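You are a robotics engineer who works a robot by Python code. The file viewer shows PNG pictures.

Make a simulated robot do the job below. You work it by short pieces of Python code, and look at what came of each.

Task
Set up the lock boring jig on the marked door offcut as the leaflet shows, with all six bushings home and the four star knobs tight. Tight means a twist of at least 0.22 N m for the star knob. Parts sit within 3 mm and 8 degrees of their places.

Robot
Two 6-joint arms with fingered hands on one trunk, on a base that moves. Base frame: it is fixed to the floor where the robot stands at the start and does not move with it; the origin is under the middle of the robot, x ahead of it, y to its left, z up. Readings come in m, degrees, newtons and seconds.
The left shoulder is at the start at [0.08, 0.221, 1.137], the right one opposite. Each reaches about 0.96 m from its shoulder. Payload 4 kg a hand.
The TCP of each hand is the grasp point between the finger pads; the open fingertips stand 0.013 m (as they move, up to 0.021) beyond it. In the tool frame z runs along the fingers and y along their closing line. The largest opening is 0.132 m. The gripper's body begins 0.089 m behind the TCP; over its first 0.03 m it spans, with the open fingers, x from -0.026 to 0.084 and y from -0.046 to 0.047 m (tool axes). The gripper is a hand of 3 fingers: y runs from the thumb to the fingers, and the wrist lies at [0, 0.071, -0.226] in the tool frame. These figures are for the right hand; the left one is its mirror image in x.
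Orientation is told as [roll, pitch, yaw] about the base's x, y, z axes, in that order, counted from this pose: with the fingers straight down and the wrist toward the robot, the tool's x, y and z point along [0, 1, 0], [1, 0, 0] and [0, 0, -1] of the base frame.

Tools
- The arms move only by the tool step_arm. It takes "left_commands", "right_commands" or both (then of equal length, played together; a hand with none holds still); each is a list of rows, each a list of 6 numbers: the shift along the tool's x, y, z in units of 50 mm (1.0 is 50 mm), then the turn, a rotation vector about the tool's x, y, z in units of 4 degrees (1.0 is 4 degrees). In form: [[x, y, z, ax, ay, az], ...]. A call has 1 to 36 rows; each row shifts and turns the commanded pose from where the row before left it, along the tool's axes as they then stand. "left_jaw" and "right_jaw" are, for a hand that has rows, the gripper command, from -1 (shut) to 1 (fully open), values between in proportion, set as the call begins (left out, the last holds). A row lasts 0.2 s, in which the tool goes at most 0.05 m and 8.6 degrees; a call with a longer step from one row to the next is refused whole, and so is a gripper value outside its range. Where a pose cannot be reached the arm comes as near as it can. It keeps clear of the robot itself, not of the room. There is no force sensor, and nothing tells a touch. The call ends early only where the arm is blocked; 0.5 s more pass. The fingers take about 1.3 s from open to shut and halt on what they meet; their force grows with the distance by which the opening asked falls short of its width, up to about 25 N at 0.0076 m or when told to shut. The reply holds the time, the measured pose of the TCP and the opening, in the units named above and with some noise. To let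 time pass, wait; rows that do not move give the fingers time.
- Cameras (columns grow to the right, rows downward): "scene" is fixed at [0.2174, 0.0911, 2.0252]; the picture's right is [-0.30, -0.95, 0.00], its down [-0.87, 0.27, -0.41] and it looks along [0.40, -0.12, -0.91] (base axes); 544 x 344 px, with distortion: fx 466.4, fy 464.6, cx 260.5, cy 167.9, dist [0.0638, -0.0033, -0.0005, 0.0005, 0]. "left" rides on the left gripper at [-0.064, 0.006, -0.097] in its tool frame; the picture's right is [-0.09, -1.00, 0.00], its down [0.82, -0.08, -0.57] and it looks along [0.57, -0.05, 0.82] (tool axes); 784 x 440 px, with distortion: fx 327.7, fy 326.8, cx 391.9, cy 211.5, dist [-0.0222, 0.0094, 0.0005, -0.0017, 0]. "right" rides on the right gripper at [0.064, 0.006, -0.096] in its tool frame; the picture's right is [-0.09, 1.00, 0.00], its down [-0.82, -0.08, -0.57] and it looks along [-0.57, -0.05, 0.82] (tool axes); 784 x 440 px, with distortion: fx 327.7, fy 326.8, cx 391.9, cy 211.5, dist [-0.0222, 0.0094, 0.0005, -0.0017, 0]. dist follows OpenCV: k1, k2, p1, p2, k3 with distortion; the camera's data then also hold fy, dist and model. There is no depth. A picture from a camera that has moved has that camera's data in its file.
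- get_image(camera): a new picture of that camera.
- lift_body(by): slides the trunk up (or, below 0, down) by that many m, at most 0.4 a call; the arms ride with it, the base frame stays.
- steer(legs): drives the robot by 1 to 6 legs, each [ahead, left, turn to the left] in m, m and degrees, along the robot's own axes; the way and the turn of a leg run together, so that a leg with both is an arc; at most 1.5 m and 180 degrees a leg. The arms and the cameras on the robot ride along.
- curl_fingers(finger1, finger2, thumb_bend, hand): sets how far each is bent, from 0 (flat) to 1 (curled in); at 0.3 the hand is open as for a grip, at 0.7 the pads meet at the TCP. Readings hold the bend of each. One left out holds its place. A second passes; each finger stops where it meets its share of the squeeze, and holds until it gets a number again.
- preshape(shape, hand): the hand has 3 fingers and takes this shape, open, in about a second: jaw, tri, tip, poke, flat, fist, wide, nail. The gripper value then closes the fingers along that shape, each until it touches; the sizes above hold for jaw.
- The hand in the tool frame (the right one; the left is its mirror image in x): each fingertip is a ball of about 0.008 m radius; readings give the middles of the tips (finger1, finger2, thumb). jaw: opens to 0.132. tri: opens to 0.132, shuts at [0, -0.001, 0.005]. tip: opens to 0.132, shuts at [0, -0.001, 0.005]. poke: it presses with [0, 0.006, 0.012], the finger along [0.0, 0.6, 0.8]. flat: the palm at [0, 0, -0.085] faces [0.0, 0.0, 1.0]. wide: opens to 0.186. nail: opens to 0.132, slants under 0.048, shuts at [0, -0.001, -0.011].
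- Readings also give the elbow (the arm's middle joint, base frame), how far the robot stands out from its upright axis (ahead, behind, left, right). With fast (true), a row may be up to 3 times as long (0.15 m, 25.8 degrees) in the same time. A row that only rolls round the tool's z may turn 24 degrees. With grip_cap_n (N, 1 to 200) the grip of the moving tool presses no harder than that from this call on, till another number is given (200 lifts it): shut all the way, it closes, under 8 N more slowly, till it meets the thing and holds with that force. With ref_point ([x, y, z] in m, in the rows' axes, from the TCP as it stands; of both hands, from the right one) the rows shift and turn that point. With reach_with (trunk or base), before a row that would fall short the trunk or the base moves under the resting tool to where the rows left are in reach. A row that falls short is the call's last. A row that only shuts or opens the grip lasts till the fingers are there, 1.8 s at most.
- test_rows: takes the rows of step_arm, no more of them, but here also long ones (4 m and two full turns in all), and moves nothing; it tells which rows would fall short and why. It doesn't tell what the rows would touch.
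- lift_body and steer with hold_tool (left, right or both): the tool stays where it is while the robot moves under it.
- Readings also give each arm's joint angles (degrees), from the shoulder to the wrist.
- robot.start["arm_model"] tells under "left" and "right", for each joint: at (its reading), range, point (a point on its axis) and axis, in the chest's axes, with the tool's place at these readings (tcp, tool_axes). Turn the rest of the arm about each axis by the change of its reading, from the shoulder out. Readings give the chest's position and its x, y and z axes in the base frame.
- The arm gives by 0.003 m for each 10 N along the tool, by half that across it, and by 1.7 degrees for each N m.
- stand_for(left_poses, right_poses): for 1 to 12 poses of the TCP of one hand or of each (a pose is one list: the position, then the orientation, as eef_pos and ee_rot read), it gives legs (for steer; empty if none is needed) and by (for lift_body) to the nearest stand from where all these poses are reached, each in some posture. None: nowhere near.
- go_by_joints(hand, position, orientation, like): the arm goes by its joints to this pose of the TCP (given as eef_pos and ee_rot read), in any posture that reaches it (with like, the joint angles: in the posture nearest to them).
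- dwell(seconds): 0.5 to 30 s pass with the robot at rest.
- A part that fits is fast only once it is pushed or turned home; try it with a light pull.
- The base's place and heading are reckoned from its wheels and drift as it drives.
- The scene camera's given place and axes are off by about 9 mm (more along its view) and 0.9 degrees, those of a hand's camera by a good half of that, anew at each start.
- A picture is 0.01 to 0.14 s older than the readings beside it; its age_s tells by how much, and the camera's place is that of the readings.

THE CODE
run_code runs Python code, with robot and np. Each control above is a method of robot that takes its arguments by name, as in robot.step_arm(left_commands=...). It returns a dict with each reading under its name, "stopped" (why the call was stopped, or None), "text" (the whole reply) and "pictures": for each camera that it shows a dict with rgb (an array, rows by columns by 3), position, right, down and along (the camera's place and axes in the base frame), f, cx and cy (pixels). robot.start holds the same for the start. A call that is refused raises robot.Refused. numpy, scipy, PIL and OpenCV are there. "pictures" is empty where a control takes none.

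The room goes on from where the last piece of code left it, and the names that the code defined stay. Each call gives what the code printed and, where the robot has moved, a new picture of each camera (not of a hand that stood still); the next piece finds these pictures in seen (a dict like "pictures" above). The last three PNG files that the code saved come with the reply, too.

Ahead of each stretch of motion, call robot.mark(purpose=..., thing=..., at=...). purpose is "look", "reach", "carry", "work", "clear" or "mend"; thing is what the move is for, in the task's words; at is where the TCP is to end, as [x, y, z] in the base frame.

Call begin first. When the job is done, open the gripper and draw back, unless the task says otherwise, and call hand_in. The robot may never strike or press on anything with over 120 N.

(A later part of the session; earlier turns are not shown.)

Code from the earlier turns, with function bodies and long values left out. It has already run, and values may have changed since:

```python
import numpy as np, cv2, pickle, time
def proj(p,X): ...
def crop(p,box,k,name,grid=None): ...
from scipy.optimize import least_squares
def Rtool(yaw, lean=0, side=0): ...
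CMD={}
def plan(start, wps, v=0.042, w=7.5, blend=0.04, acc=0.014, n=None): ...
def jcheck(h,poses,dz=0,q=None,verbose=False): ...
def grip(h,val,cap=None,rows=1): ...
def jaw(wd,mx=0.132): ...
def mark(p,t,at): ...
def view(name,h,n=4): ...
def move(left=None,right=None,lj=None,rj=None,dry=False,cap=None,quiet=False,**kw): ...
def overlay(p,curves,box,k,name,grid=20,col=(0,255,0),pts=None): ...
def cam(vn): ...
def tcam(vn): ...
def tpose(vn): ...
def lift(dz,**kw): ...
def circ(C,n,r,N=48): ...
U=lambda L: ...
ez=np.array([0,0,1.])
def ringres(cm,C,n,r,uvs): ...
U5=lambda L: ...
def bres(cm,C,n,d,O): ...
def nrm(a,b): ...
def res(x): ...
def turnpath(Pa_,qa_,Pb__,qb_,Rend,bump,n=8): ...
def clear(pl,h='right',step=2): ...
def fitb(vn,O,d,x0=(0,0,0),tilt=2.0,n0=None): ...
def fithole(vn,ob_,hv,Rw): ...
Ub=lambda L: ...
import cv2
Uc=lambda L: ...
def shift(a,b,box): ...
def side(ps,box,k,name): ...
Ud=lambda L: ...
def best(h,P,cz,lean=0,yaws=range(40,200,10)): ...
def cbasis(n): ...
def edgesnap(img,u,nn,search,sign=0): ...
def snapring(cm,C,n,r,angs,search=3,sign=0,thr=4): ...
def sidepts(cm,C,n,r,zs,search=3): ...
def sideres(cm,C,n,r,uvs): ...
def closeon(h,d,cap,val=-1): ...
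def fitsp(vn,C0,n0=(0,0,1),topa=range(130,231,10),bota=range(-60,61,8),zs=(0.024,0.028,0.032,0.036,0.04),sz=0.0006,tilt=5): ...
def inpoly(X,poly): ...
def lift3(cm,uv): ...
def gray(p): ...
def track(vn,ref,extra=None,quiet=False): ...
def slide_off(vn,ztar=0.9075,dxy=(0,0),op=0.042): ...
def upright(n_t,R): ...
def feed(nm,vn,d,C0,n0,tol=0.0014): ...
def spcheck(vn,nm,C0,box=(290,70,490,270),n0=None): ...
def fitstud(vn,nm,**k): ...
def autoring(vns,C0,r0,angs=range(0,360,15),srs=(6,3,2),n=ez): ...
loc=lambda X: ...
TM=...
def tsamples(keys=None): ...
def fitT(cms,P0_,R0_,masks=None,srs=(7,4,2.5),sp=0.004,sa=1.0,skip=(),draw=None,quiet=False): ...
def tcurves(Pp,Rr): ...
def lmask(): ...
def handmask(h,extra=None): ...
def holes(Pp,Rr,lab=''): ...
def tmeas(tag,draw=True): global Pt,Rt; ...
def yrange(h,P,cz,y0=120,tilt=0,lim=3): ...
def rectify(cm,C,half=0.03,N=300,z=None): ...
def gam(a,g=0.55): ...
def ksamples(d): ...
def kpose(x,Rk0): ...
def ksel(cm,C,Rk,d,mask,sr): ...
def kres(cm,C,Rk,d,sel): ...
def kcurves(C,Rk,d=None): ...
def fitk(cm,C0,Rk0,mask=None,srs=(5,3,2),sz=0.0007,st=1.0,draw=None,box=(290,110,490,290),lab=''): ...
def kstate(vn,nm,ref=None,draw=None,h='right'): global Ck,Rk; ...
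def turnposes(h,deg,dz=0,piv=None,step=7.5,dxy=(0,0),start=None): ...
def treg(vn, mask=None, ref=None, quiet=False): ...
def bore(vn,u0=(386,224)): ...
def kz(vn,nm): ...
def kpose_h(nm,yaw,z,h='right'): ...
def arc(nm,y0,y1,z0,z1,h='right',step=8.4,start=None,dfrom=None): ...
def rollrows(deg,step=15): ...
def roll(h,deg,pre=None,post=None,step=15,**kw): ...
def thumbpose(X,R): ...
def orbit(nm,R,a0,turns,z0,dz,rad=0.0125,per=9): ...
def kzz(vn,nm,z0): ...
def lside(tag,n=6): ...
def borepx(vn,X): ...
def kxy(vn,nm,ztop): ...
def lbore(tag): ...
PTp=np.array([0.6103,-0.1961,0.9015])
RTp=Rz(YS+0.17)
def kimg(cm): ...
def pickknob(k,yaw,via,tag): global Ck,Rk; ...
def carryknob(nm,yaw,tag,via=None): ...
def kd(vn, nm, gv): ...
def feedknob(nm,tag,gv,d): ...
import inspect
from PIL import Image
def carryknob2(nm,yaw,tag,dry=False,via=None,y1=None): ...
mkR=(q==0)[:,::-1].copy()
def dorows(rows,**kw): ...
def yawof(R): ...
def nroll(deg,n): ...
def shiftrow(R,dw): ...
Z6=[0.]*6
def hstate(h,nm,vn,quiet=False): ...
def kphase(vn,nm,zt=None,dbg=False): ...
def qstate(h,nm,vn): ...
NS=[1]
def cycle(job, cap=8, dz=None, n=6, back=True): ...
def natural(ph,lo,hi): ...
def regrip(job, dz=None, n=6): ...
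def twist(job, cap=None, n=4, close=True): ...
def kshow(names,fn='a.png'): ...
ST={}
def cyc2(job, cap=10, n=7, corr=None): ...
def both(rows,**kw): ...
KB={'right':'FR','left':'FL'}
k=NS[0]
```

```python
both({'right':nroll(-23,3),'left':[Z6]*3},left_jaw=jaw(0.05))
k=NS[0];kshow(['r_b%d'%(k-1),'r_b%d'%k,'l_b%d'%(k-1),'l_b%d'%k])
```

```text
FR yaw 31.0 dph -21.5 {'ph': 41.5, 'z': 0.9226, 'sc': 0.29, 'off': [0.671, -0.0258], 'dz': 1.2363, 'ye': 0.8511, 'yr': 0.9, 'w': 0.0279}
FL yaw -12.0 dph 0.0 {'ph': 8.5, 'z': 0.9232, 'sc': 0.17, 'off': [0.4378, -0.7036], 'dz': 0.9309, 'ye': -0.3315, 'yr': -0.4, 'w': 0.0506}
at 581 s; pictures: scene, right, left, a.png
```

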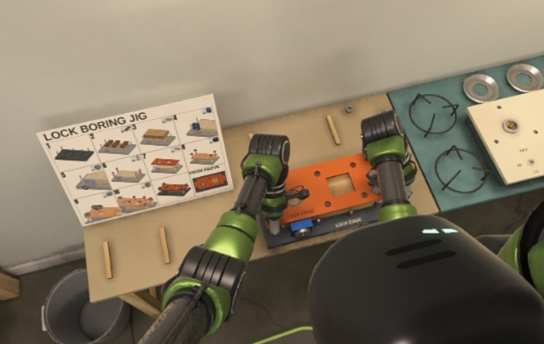

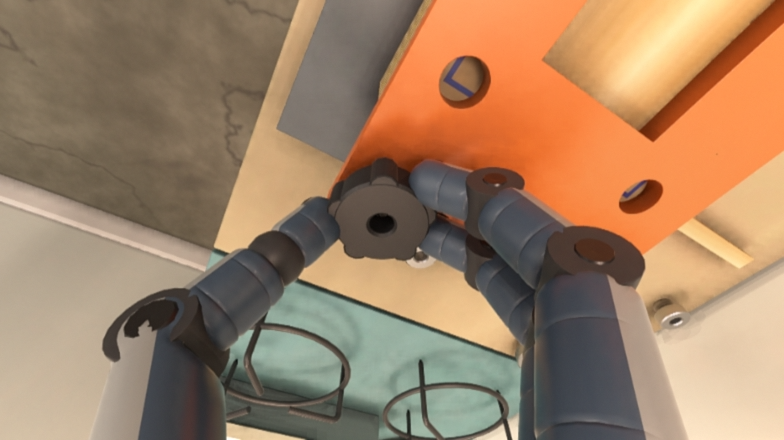

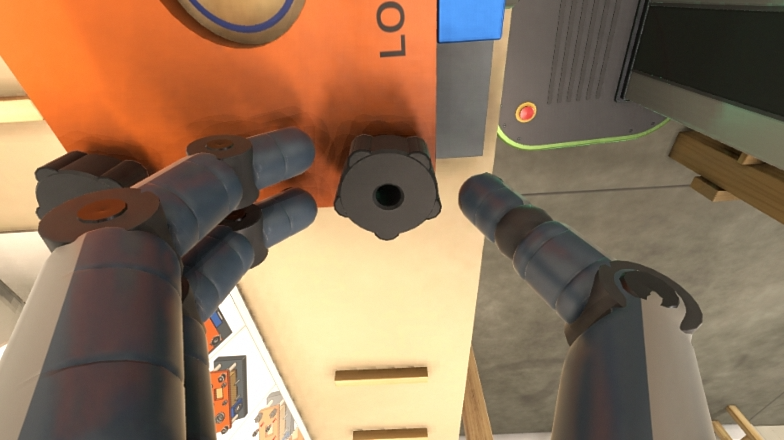

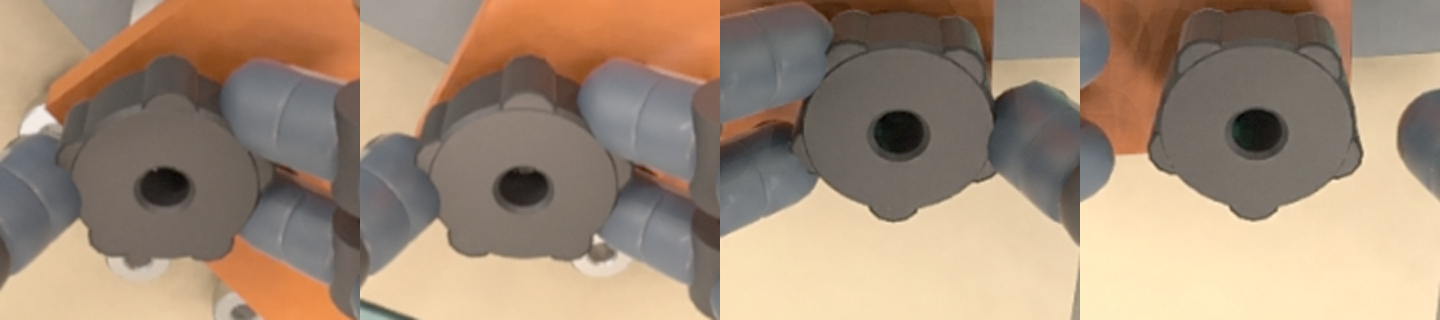

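```python
for cz in (1.58,1.45,1.38):
    print(cz,[yrange('left',np.array([0.59,0.14,z]),cz,y0=100) for z in (1.03,1.15+cz-1.58)])
HO={k:PTp+RTp@np.r_[np.array(TM[k][:2]),0] for k in('rd','sFL','sFR','sBL','sBR')} if np.abs(TM['rd'][1])<1 else None
print(TM);print(HO)
for cz in (1.45,1.41,1.38):
    print(cz)
    for k in HO: print('  ',k,yrange('right',HO[k]+[0,0,0.012],cz,y0=110))
    for nm,X in (('big',(0.788,-0.4775)),('bu1',(0.5576,-0.3991)),('bu2',(0.6122,-0.4151)),('bu3',(0.6602,-0.4045)),('bu4',(0.8479,-0.3838))):
        print('  ',nm,yrange('right',np.r_[X,0.84],cz,y0=110))
```

```text
1.58 [[(67, [-7, 7, 97, 41, -110, 87]), (154, [-15, -6, 111, 8, -66, 168])], [(91, [-7, 8, 116, 43, -111, 119]), (151, [-14, 0, 125, 9, -87, 168])]]
1.45 [[(94, [-7, 8, 118, 42, -111, 122]), (151, [-14, 1, 126, 9, -89, 168])], [(91, [-7, 8, 116, 43, -111, 119]), (151, [-14, 0, 125, 9, -87, 168])]]
1.38 [None, [(91, [-7, 8, 116, 43, -111, 119]), (151, [-14, 0, 125, 9, -87, 168])]]
{'cFL': array([-0.052,  0.15 ,  0.   ]), 'cFR': array([-0.052, -0.15 ,  0.   ]), 'cBL': array([0.052, 0.15 , 0.   ]), 'cBR': array([ 0.052, -0.15 ,  0.   ]), 'sFL': array([-0.049,  0.   ,  0.   ]), 'sFR': array([-0.049, -0.1  ,  0.   ]), 'sBL': array([0.041, 0.   , 0.   ]), 'sBR': array([ 0.041, -0.1  ,  0.   ]), 'qFL': array([-0.0317, -0.0181,  0.    ]), 'qFR': array([-0.0317, -0.082 ,  0.    ]), 'qBL': array([ 0.0236, -0.0181,  0.    ]), 'qBR': array([ 0.0236, -0.082 ,  0.    ]), 'oFL': array([-0.07 ,  0.167,  0.   ]), 'oFR': array([-0.07 , -0.167,  0.   ]), 'oBL': array([0.07 , 0.167, 0.   ]), 'oBR': array([ 0.07 , -0.167,  0.   ]), 'rd': array([-0.01  ,  0.0801,  0.    ])}
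{'rd': array([ 0.6049, -0.1156,  0.9015]), 'sFL': array([ 0.5614, -0.1933,  0.9015]), 'sFR': array([ 0.5557, -0.2931,  0.9015]), 'sBL': array([ 0.6512, -0.1984,  0.9015]), 'sBR': array([ 0.6455, -0.2983,  0.9015])}
1.45
   rd [(95, [-19, 7, 98, 138, 111, 90]), (164, [-14, -4, 111, 160, 73, 30])]
   sFL [(86, [-9, 0, 107, 138, 112, 89]), (155, [-4, -12, 119, 161, 72, 29])]
   sFR [(71, [6, 1, 106, 138, 111, 88]), (137, [11, -10, 117, 159, 73, 32])]
   sBL [(80, [-7, 14, 90, 139, 111, 94]), (152, [-3, 2, 104, 160, 72, 31])]
   sBR [(65, [6, 16, 87, 139, 112, 96]), (140, [10, 3, 103, 160, 72, 30])]
   big None
   bu1 [(35, [23, 11, 81, 144, 112, 114]), (125, [26, -4, 99, 159, 60, 33])]
   bu2 [(29, [23, 22, 66, 147, 112, 123]), (128, [25, 4, 90, 160, 59, 31])]
   bu3 [(20, [20, 32, 49, 153, 112, 136]), (131, [22, 10, 82, 160, 57, 33])]
   bu4 None
1.41
   rd [(104, [-19, 7, 106, 137, 110, 79]), (164, [-14, -2, 116, 161, 79, 28])]
   sFL [(95, [-10, -1, 114, 137, 111, 77]), (152, [-4, -10, 124, 159, 79, 30])]
   sFR [(80, [6, 1, 113, 137, 110, 77]), (137, [11, -8, 122, 160, 79, 29])]
   sBL [(89, [-7, 13, 97, 137, 111, 82]), (152, [-3, 4, 110, 160, 78, 29])]
   sBR [(74, [6, 15, 95, 137, 112, 84]), (140, [10, 5, 108, 161, 78, 28])]
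   big [(89, [21, 53, 18, 137, 63, 88]), (131, [24, 37, 47, 159, 49, 34])]
   bu1 [(47, [22, 9, 91, 140, 111, 100]), (125, [26, -4, 105, 160, 67, 31])]
   bu2 [(41, [22, 19, 77, 142, 112, 108]), (125, [25, 5, 96, 159, 66, 33])]
   bu3 [(38, [19, 27, 64, 144, 112, 115]), (131, [22, 10, 89, 161, 64, 30])]
   bu4 None
1.38
   rd [(110, [-19, 7, 110, 137, 111, 71]), (164, [-14, -1, 120, 161, 84, 26])]
   sFL [(101, [-10, 0, 119, 136, 111, 69]), (152, [-4, -8, 127, 160, 85, 28])]
   sFR [(86, [6, 1, 118, 137, 110, 69]), (137, [11, -6, 126, 160, 84, 27])]
   sBL [(95, [-7, 14, 102, 137, 111, 74]), (152, [-3, 5, 113, 161, 83, 27])]
   sBR [(80, [6, 15, 100, 136, 112, 76]), (137, [10, 7, 111, 159, 83, 29])]
   big [(77, [20, 54, 20, 138, 73, 95]), (131, [24, 36, 54, 160, 55, 31])]
   bu1 [(53, [22, 8, 96, 138, 111, 92]), (125, [26, -3, 110, 161, 71, 29])]
   bu2 [(50, [21, 18, 84, 139, 111, 97]), (125, [25, 5, 100, 160, 71, 31])]
   bu3 [(47, [18, 25, 72, 141, 112, 104]), (128, [22, 11, 93, 160, 69, 32])]
   bu4 [(104, [12, 54, 20, 139, 62, 80]), (140, [15, 41, 45, 159, 51, 33])]
at 581 s; pictures: none, as the robot has not moved
```

```python
regrip({'right':('FR',103)},n=4)
o=twist({'right':('FR',23)},cap=22,n=4)
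k=NS[0];kshow(['r_a%d'%(k-1),'r_b%d'%k])
```

```text
FR open: ph 41.0 z 0.9228 dz 0.1 off [-0.1  0.1] yawerr 0.47 0.60
41 FR yaw 80.0 ph 21.0 slip 3.0 sc 0.28 z 0.9226 dz 0.7 off [0.6 0. ] yawerr 0.68 0.70 w 0.0296
at 585 s; pictures: scene, right, a.png
```

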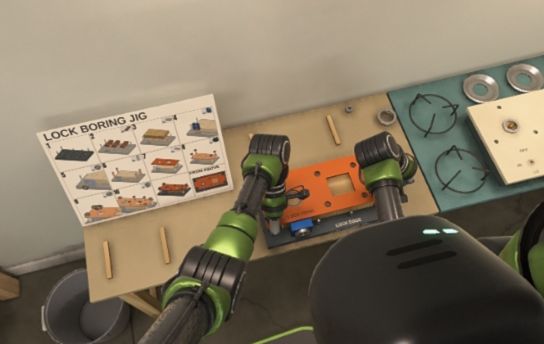

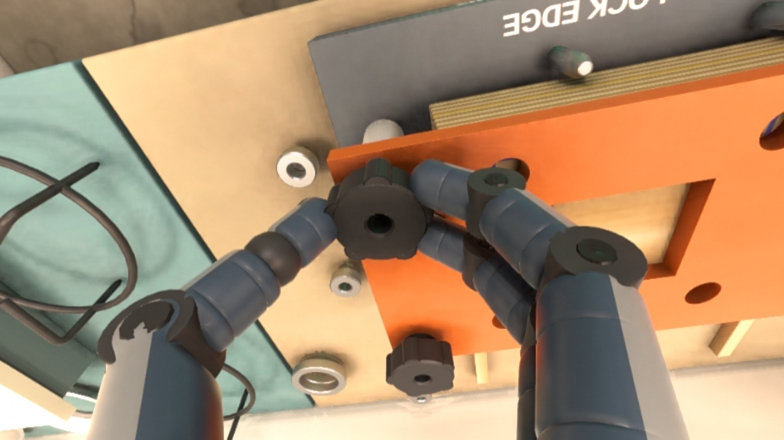

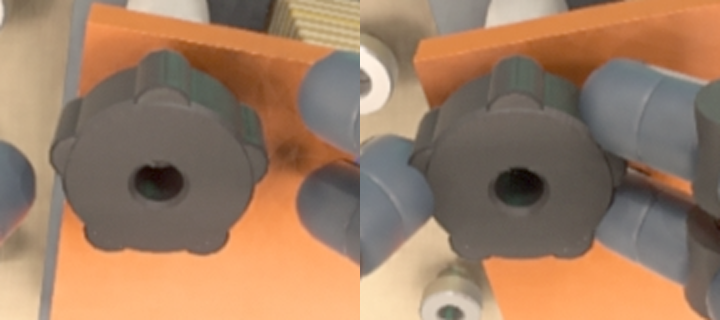

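```python
o=twist({'right':('FR',18)},n=3,close=False)
k=NS[0];kshow(['r_b%d'%(k-1),'r_b%d'%k])
```

```text
42 FR yaw 62.0 ph 5.5 slip 2.5 sc 0.37 z 0.9227 dz 0.8 off [0.8 0.2] yawerr 1.15 1.20 w 0.029
at 587 s; pictures: scene, right, a.png
```

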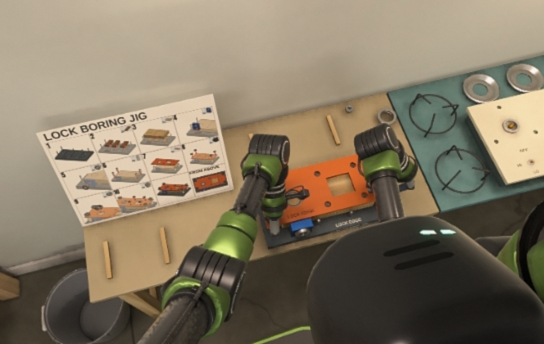

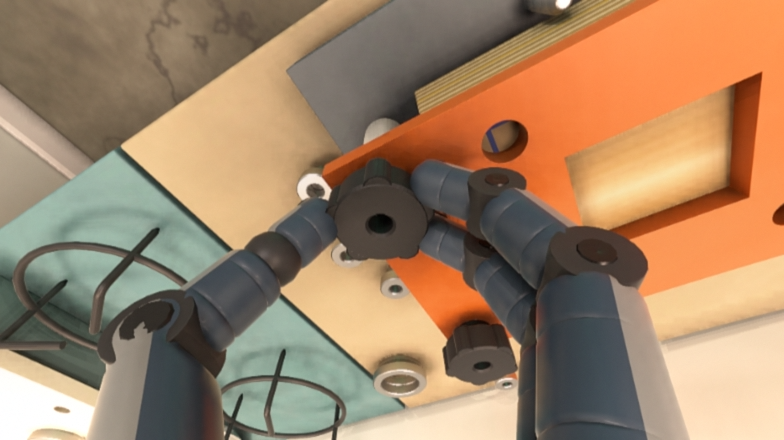

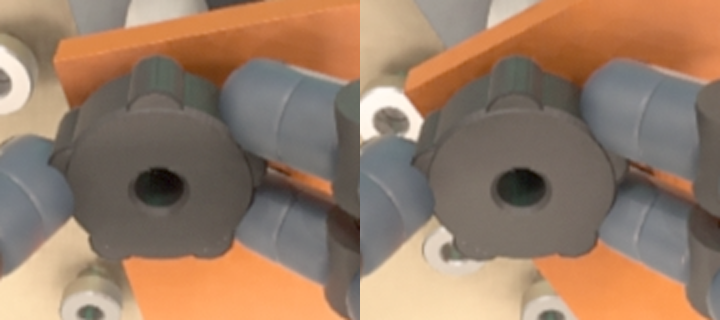

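```python
mark('clear','star knob',CMD['right'][0])
both({'right':[Z6]},right_jaw=jaw(0.056))
```

```text
FR yaw 62.0 dph 1.0 {'ph': 6.5, 'z': 0.9226, 'sc': 0.39, 'off': [0.0299, 0.0688], 'dz': 1.0572, 'ye': 0.2868, 'yr': 0.4, 'w': 0.0556}
at 589 s; pictures: scene, right
```

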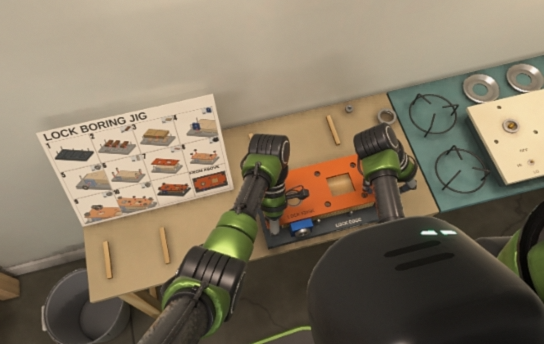

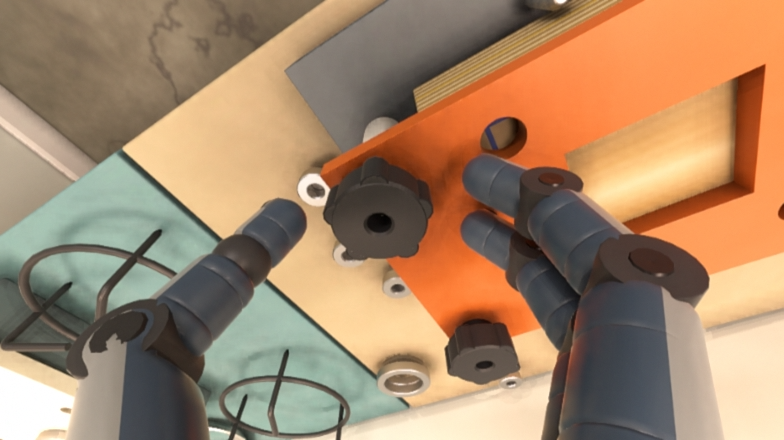

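```python
BU={'big':np.array([0.788,-0.4775,0.839]),'bu1':np.array([0.5576,-0.3991,0.8394]),'bu2':np.array([0.6122,-0.4151,0.8394]),'bu3':np.array([0.6602,-0.4045,0.8394]),'bu4':np.array([0.8479,-0.3838,0.8394])}
def tile(vn,X,half,sz=360,cv_=None,g=0.8):
    cm=cam(vn);u=np.ravel(proj(cm,X));dd=np.linalg.norm(X-cm['position']);hp=half/dd*330*1.25
    M=np.array([[2*hp/sz,0,u[0]-hp],[0,2*hp/sz,u[1]-hp]]);im=cv2.warpAffine(np.asarray(gam(cm['rgb'],g)).astype(np.uint8),M,(sz,sz),flags=cv2.INTER_CUBIC|cv2.WARP_INVERSE_MAP)
    for c in (cv_ or []):
        q=(np.asarray(proj(cm,c))-[u[0]-hp,u[1]-hp])*sz/(2*hp);cv2.polylines(im,[np.round(q*16).astype(np.int32)],False,(0,255,0),1,cv2.LINE_AA,4)
    cv2.putText(im,vn,(4,14),0,0.5,(255,0,0),1);return im
def sheet(ims,fn,nc=4):
    while len(ims)%nc: ims.append(np.zeros_like(ims[0]))
    Image.fromarray(np.vstack([np.hstack(ims[i:i+nc]) for i in range(0,len(ims),nc)])).save(fn)
ims=[tile(v,BU['big']-[0,0,0.006],0.042) for v in('r_k4h','r_k4l','r_k3g','r_s1')]
ims+=[tile(v,BU[b]-[0,0,0.006],0.02) for v,b in(('r_k3g','bu3'),('r_k4h','bu3'),('r_b21','bu2'),('r_a24','bu1'))]
ims+=[tile(v,BU[b]-[0,0,0.006],0.02) for v,b in(('r_k4g','bu4'),('r_k4','bu4'),('r_b23','bu3'),('r_b37','bu1'))]
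sheet(ims,'a.png')
```

```text
at 589 s; pictures: a.png
```

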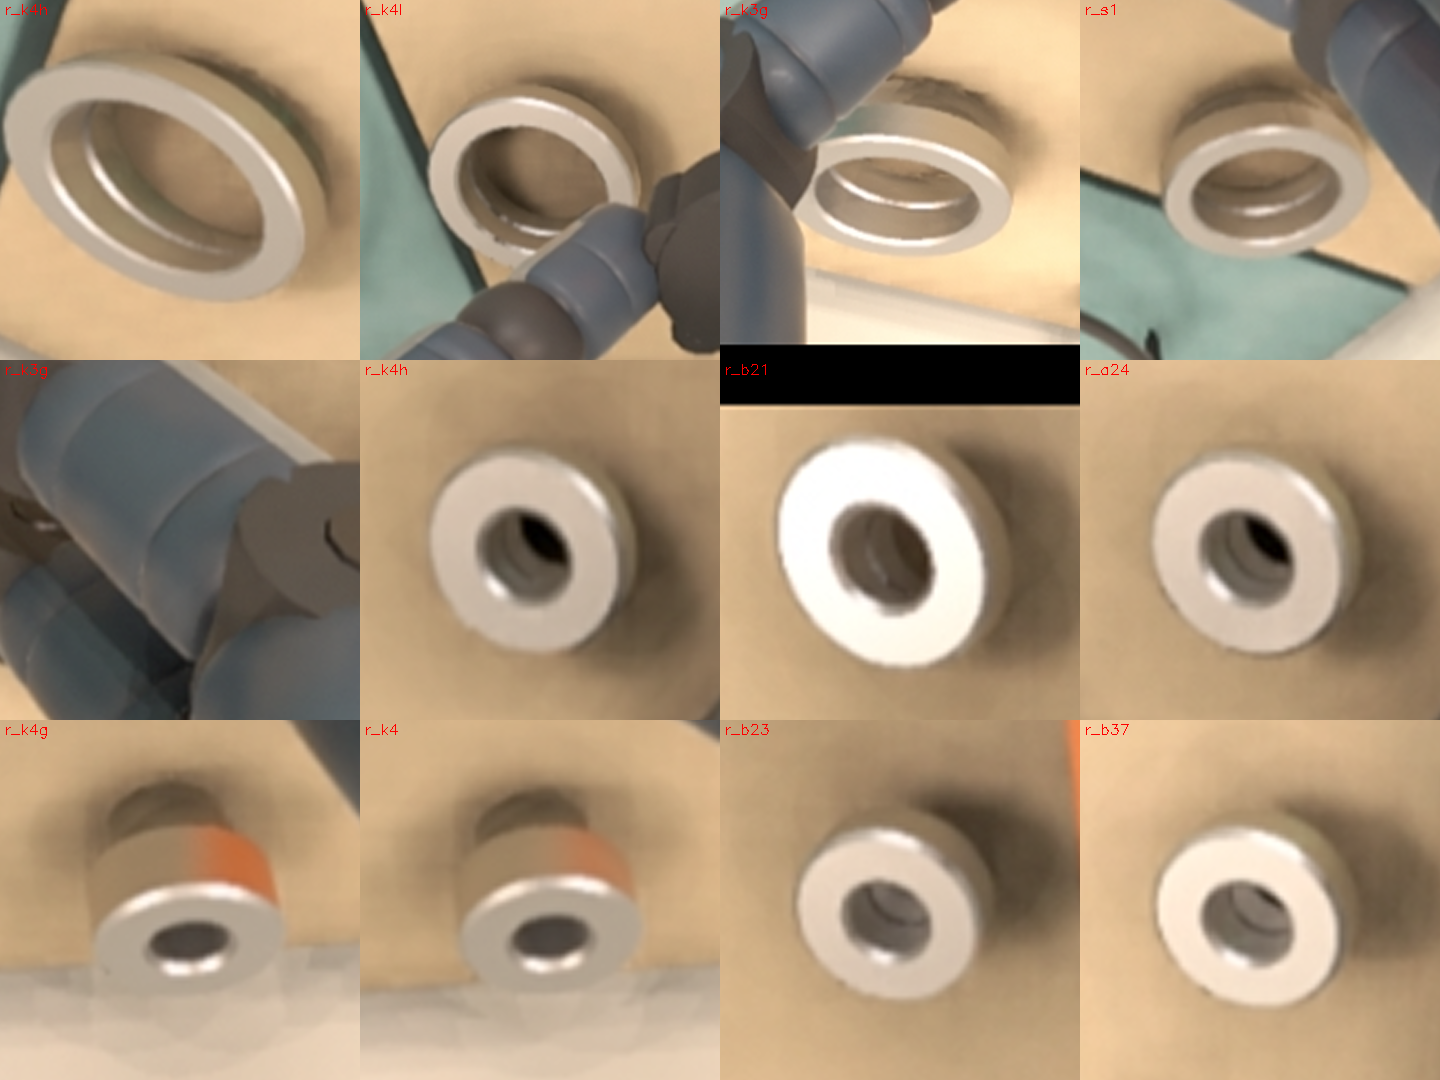

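```python
def mring(vns,C0,rs,srs=(5,3,2),masks=True,fixz=False,fixr=False,quiet=False):
    C=np.array(C0,float);rs=np.array(rs,float)
    for sr in srs:
        obs=[]
        for v in vns:
            cm=cam(v)
            for j,r_ in enumerate(rs):
                u=snapring(cm,C,ez,r_,range(0,360,12),sr,sign=0,thr=5)
                if masks: u=[p for p in u if mkR[int(np.clip(p[1],0,439)),int(np.clip(p[0],0,783))]]
                if len(u): obs.append((cm,j,u))
        s=least_squares(lambda x:np.concatenate([ringres(c_,x[:3],ez,x[3+j],u) for c_,j,u in obs]+[[(x[2]-C0[2])/(1e-5 if fixz else 0.003)]]+([(x[3:]-rs)/1e-5] if fixr else [])),np.r_[C,rs],x_scale=1e-3,loss='cauchy',f_scale=0.4);C=s.x[:3];rs=s.x[3:]
    if not quiet: print('ring',C.round(4),'D',(rs*2000).round(2),'n',len(s.fun),'mad',np.median(np.abs(s.fun)).round(2))
    return C,rs
vb=['r_k4h','r_k4j','r_s0','r_s1','r_k4k','r_a24','r_b38','r_b42']
Cb,rb=mring(vb,BU['big'],[0.0275,0.0205])
ims=[tile(v,Cb-[0,0,0.006],0.042,cv_=[circ(Cb,ez,r_) for r_ in rb]+[circ(Cb-[0,0,0.008],ez,rb[0])]) for v in vb]
for b in('bu1','bu2','bu3'):
    vs=['r_k4h','r_k4j','r_b17','r_b21','r_b23','r_a24','r_b37']
    C_,r_=mring(vs,BU[b],[0.0112,0.0052],srs=(3,2,1.5));BU[b+'f']=C_
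    ims+=[tile(v,C_-[0,0,0.003],0.02,cv_=[circ(C_,ez,x) for x in r_]) for v in ('r_k4j','r_b23','r_a24')][:2 if b!='bu3' else 0]
sheet(ims,'a.png')
```

```text
ring [ 0.7884 -0.4779  0.8381] D [56.2  40.05] n 472 mad 0.49
ring [ 0.5581 -0.3987  0.8402] D [22.09 11.09] n 157 mad 0.26
ring [ 0.6124 -0.4146  0.8402] D [22.2 11.1] n 251 mad 0.4
ring [ 0.6614 -0.4046  0.839 ] D [22.48 11.18] n 291 mad 0.38
at 589 s; pictures: a.png
```

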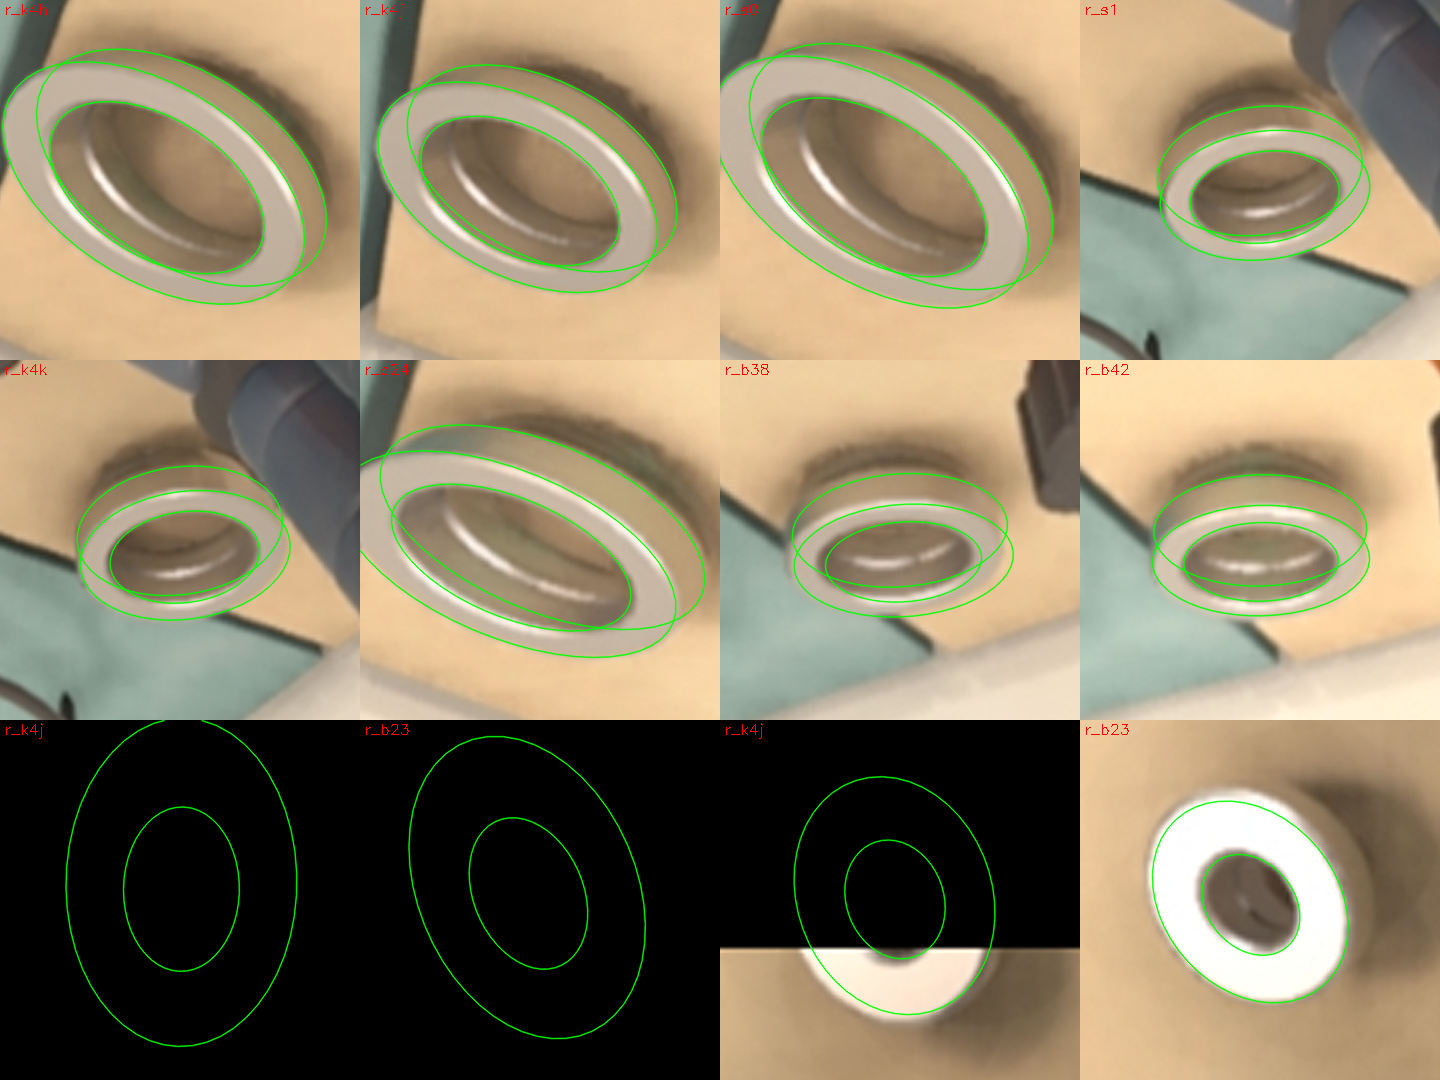

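```python
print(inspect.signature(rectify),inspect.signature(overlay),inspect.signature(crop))
def topv(vn,c,half,z,sz=500):
    cm=cam(vn);xs=np.linspace(half,-half,sz);X=np.stack([c[0]+xs[:,None]*np.ones(sz)[None],c[1]+xs[None]*np.ones(sz)[:,None],np.full((sz,sz),z)],-1).reshape(-1,3)
    u=np.asarray(proj(cm,X)).reshape(sz,sz,2).astype(np.float32);im=cv2.remap(np.asarray(cm['rgb']).astype(np.uint8),u[...,0],u[...,1],cv2.INTER_CUBIC)
    for t in np.arange(-half,half,0.02):
        p=int((half-t)/(2*half)*sz);cv2.line(im,(p,0),(p,8),(255,0,0));cv2.putText(im,'%.2f'%(c[1]+t),(p-18,20),0,0.35,(255,0,0));cv2.line(im,(0,p),(8,p),(255,0,0));cv2.putText(im,'%.2f'%(c[0]+t),(10,p+4),0,0.35,(255,0,0))
    return im
sheet([topv(v,(0.78,-0.48),0.12,0.8216) for v in('r_k4l','r_k4j','r_s1')]+[topv(v,(0.78,-0.48),0.12,0.8216) for v in('r_k3g','r_k4','r_b42')],'a.png',3)
```

```text
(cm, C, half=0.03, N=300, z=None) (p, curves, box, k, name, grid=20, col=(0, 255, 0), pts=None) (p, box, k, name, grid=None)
at 589 s; pictures: a.png
```

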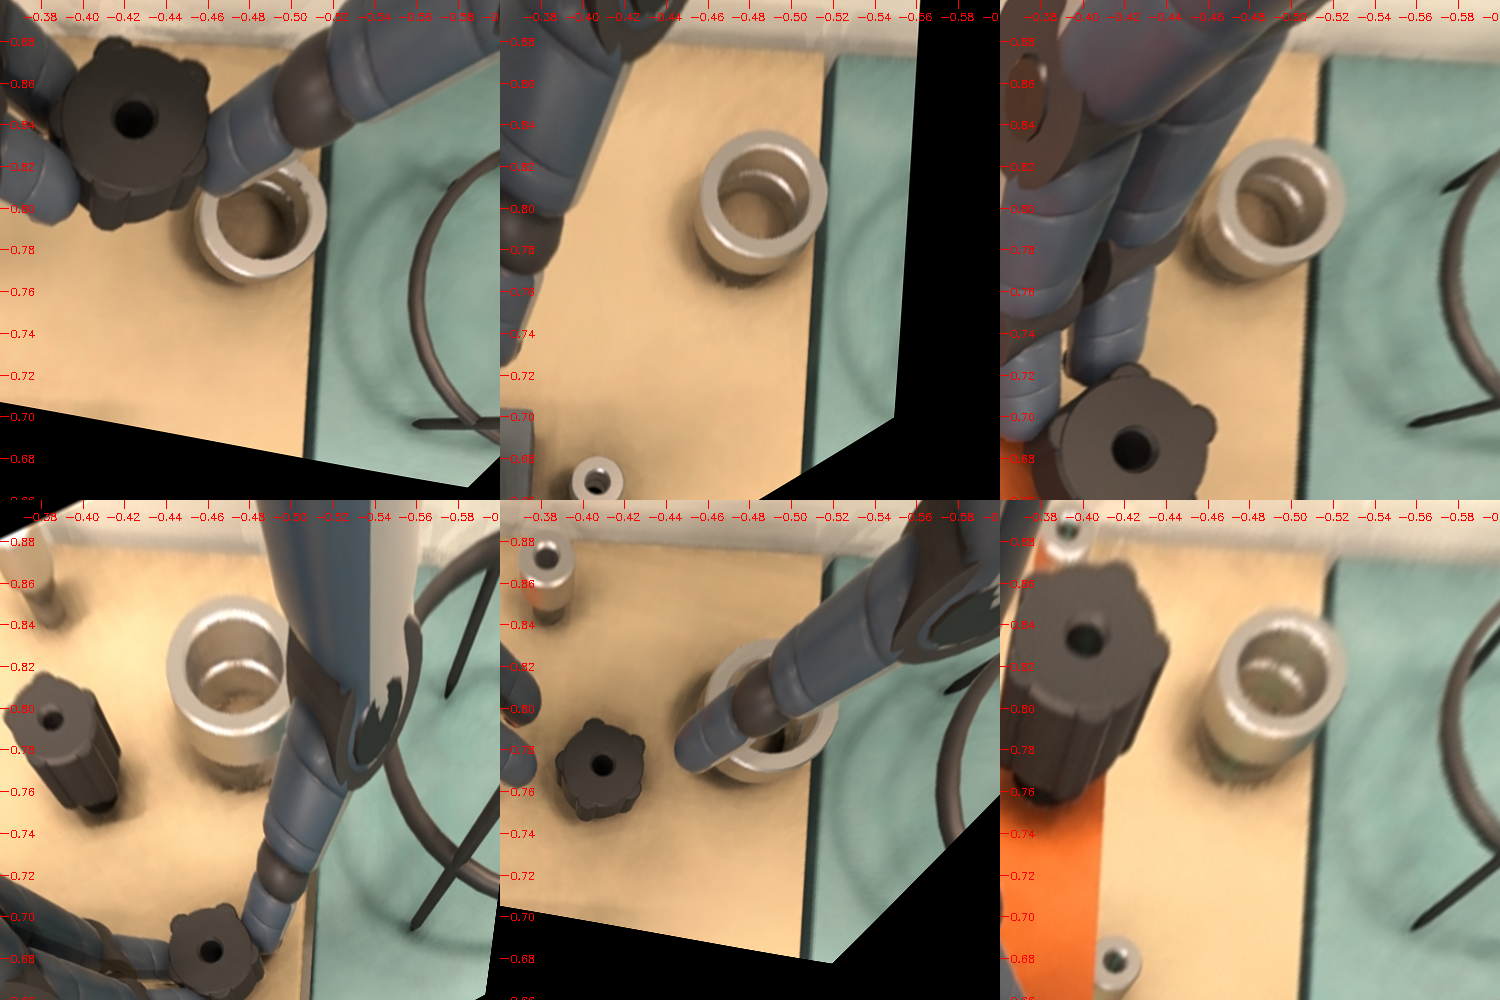

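```python
BU['big']=np.array([0.7884,-0.4779,0.8387])
Rg=Rtool(120);Pg=BU['big']+[0,0,0.002]-Rg@np.array([0,0.001,0])
DZ=-0.198
P,R=CMD['right'];wR=[(P+[0,0,0.04],R),(Pg+[0,0,0.026-DZ],Rg)]
P,R=CMD['left'];wL=[(P+[0,0,0.035],R),(np.array([0.575,0.03,1.02]),Rtool(75)),(np.array([0.59,0.14,1.18]),Rtool(118))]
move(right=wR,left=wL,blend=0.025,dry=True)
print(jcheck('right',[(Pg+[0,0,z],Rg) for z in(0.026,0.01,0)],dz=DZ,q=[22,40,0,45,152,55,45]))
```

```text
left rows 21 margin,step,q (np.float64(-3.1), np.float64(7.4), array([  -8.9,    6.3,    0. ,  124.2,   31.8, -101.8,  141.7]))
right rows 21 margin,step,q (np.float64(10.1), np.float64(3.9), array([ 22.8,  37.8,   0. ,  55.8, 153.9,  62.4,  42.8]))
left hand would fall short: row 2 (row 2: joint 5 at its end (1 is at the shoulder); short by 0.018 m and 1.0 degrees; another posture of the arm reaches the last pose; with reach_with the robot looks for a place from which the rows are in reach)
left fingertips at the last pose, as now bent (base frame): [[0.586, 0.176, 1.177], [0.565, 0.165, 1.177], [0.607, 0.111, 1.178]]
right fingertips at the last pose, as now bent (base frame): [[0.763, -0.452, 1.058], [0.784, -0.44, 1.057], [0.81, -0.509, 1.059]]
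(np.float64(10.1), np.float64(10.8), array([ 22.8,  38.4,   0. ,  50.5, 152.7,  58.2,  45.3]))
at 589 s; pictures: scene
```

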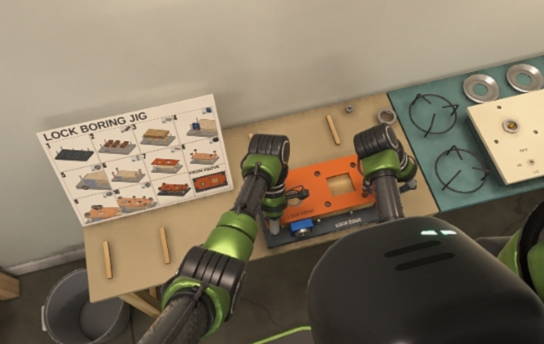

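```python
P,R=CMD['left'];wL=[(P+[0,0,0.035],Rtool(42)),(np.array([0.575,0.02,1.02]),Rtool(88)),(np.array([0.59,0.14,1.18]),Rtool(118))]
pl=plan(CMD['left'],wL,blend=0.025);m=jcheck('left',pl);print(m,len(pl))
assert m[0]>1
mark('reach','big bushing',Pg)
move(right=wR,left=wL,blend=0.025,rj=jaw(0.074))
lift(DZ)
view('r_g0','right',3)
```

```text
(np.float64(4.7), np.float64(7.0), array([  -8.9,    6.3,    0. ,  124.2,   31.8, -101.8,  141.7])) 21
left t 593.8 P [0.5919 0.1428 1.1834] rpy [0.2, 0.4, 117.7] w 0.0506 err mm [1.9 2.8 3.4] deg [-0.4 -0.  -0.3] q [-8.4, 6.4, 0.0, 125.0, 32.5, -102.5, 141.6] chest [0.1213, 0.0387, 1.58]
right t 593.8 P [ 0.7911 -0.4766  1.0618] rpy [0.2, -0.6, 120.6] w 0.0742 err mm [ 2.2  2.2 -2.9] deg [0.4 0.5 0.6] q [22.9, 37.9, 0.0, 55.8, 154.6, 62.6, 42.0] chest [0.1213, 0.0387, 1.58]
left t 596.8 P [0.5911 0.1425 0.9847] rpy [0.1, 0.3, 117.5] w 0.0506 err mm [1.1 2.5 2.1] deg [-0.3 -0.1 -0.5] q [-8.4, 6.4, 0.0, 124.9, 32.5, -102.5, 141.6] chest [0.1211, 0.0392, 1.3826]
right t 596.8 P [ 0.7909 -0.4769  0.8648] rpy [0.2, -0.6, 120.5] w 0.0742 err mm [ 2.   1.9 -2.5] deg [0.4 0.5 0.5] q [22.9, 37.9, 0.0, 55.6, 154.6, 62.4, 42.1] chest [0.1211, 0.0392, 1.3826]
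at 597 s; pictures: scene, right, left
```

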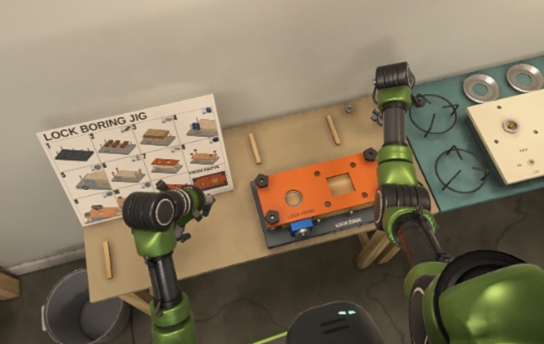

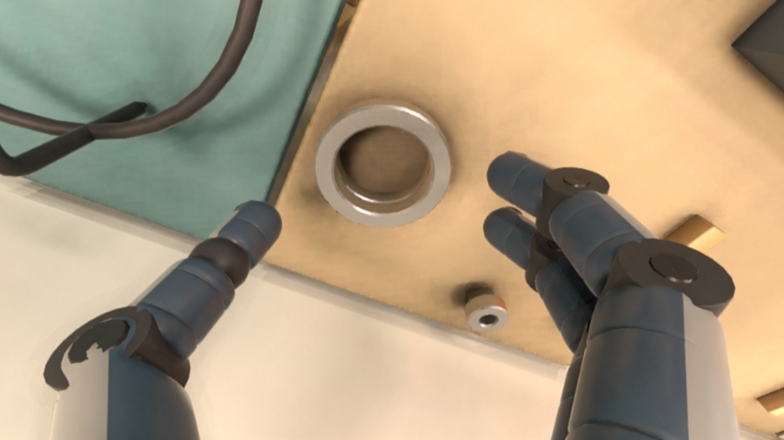

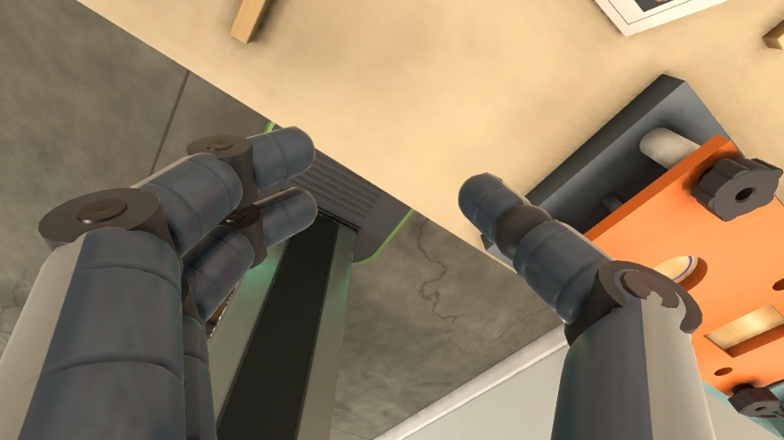

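```python
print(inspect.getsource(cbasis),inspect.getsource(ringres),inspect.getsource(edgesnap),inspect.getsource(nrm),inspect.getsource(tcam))
C_,r_=mring(['r_g0'],BU['big'],[0.028,0.020],srs=(10,6,3,2),masks=False,fixz=True)
Tp,TR=tpose('r_g0');print(TR.T@(C_-Tp))
cm=cam('r_g0');overlay(cm,[circ(C_,ez,x) for x in r_]+[circ(C_-[0,0,0.008],ez,r_[0]),circ(C_-[0,0,0.008],ez,r_[1]),circ(C_*[1,1,0]+[0,0,0.8216],ez,r_[1]),circ(C_*[1,1,0]+[0,0,0.8216],ez,0.0237)],(295,80,475,245),6,'a.png',10)
crop(cm,(295,80,475,245),6,'b.png',10)
```

```text
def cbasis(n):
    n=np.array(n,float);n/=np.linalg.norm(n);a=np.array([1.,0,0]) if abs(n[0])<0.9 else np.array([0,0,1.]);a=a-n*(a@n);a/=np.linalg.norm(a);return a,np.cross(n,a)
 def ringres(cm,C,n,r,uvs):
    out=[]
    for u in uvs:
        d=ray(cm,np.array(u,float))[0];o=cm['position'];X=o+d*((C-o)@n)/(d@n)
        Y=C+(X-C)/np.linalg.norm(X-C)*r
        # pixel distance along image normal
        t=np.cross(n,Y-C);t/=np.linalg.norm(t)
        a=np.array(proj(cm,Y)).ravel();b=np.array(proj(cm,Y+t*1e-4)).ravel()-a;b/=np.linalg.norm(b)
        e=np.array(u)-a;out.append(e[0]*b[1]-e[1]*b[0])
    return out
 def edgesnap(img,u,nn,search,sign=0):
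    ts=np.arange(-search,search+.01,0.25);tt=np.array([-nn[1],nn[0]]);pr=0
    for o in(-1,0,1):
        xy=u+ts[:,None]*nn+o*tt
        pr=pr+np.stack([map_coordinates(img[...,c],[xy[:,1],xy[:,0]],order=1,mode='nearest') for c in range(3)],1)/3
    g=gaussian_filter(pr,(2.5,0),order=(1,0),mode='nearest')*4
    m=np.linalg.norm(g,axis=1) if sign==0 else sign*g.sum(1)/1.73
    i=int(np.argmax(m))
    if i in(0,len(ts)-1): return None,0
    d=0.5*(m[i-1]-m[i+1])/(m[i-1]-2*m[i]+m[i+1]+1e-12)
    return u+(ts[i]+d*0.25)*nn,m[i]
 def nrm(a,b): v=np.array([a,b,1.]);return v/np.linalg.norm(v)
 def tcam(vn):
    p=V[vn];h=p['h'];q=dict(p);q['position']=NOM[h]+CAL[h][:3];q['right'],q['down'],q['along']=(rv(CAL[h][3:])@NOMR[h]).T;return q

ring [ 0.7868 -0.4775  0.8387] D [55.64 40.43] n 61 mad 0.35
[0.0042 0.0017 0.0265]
at 597 s; pictures: a.png, b.png
```

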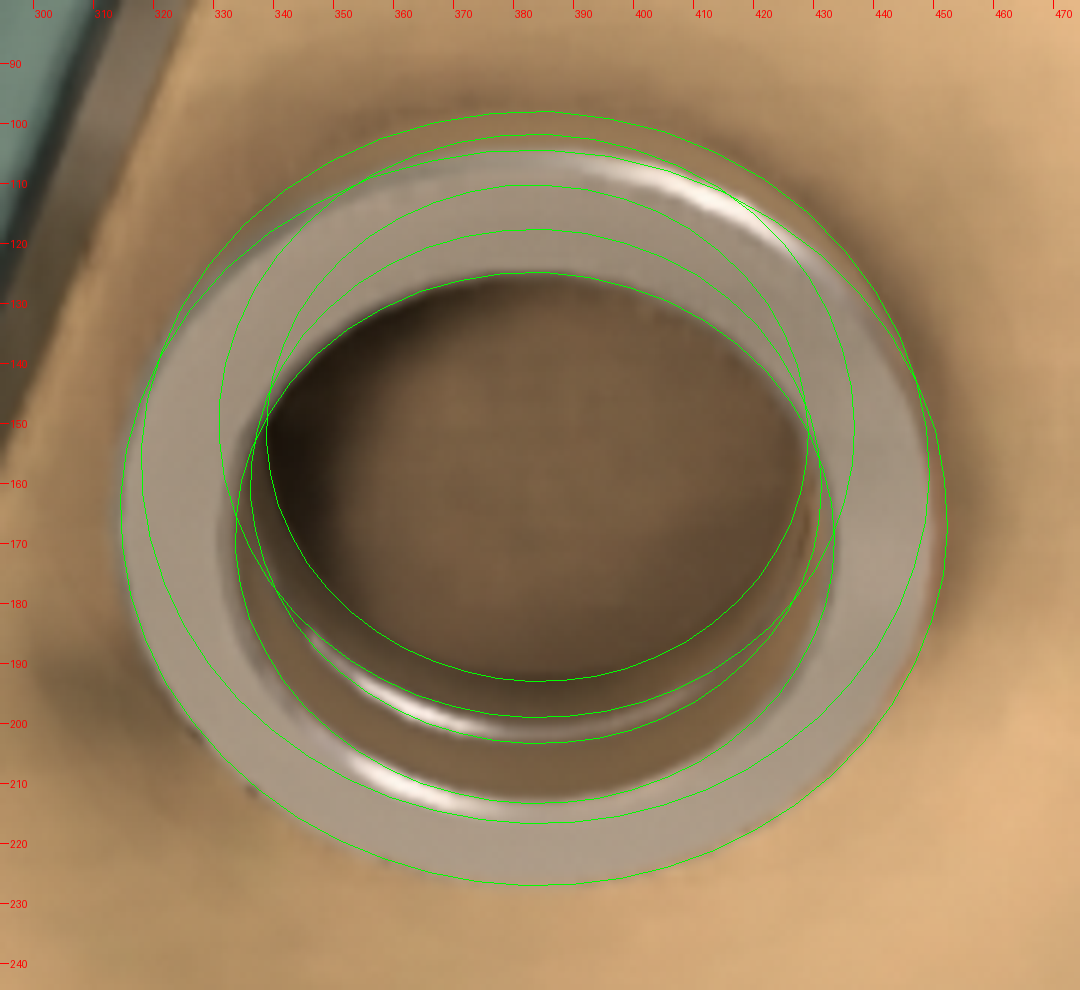

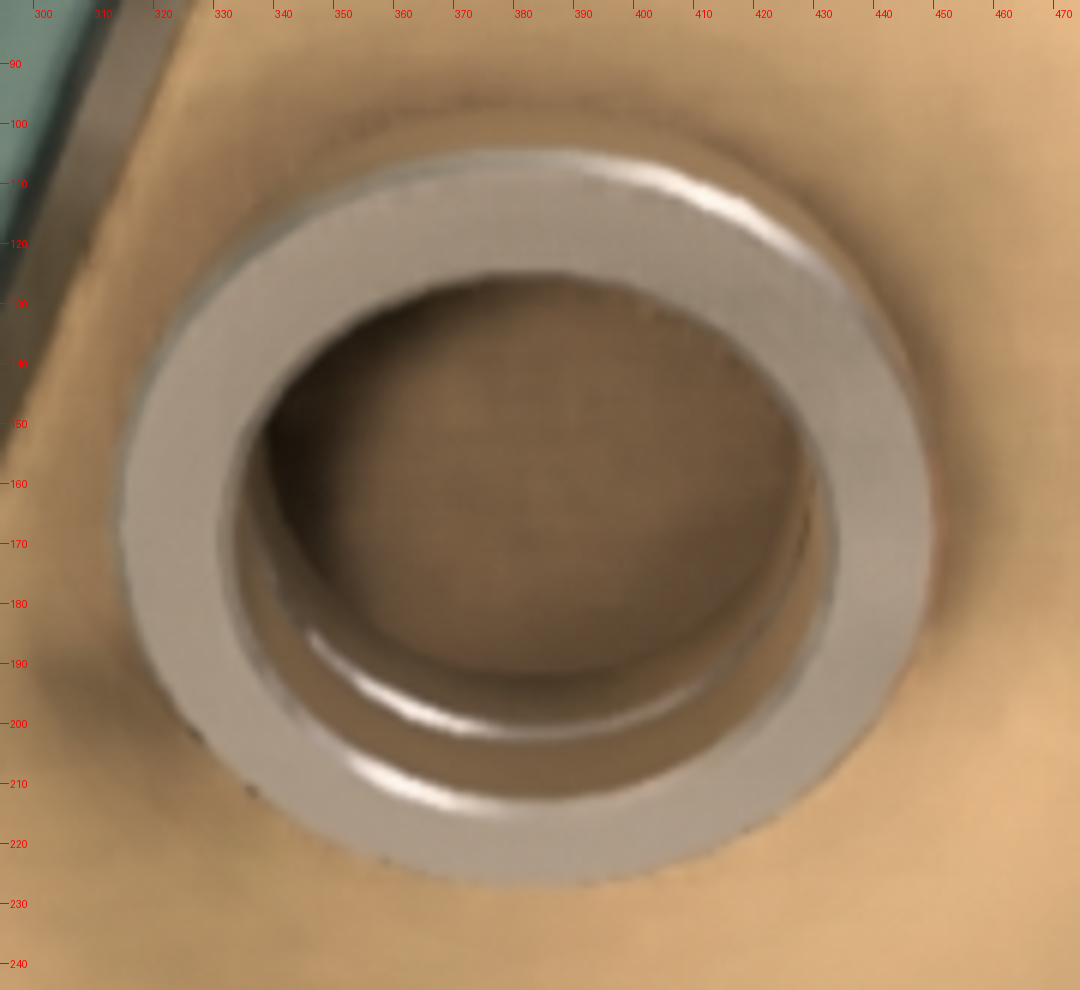

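```python
P,R=CMD['right'];dt=np.array([0.0044,0.0006,0.0243])
move(right=[(P+TR@(dt*[1,1,0.45]),R,0.012),(P+TR@dt,R,0.008)],blend=0.005)
grip('right',-1,12)
view('r_g1','right',3)
crop(cam('r_g1'),(270,120,500,320),5,'a.png',10)
```

```text
right t 597.7 P [ 0.7863 -0.4789  0.8404] rpy [0.2, -0.7, 120.5] w 0.0742 err mm [ 1.7  1.4 -2.6] deg [0.5 0.5 0.5] q [23.2, 37.8, 0.0, 51.7, 153.8, 58.7, 43.7] chest [0.1214, 0.0391, 1.3826]
grip right 0.0481 [0.55, 0.55, 0.55] [[0.0115, 0.0316, 0.005], [-0.0123, 0.0322, 0.0052], [0.0002, -0.0318, 0.0045]]
at 599 s; pictures: scene, right, a.png
```

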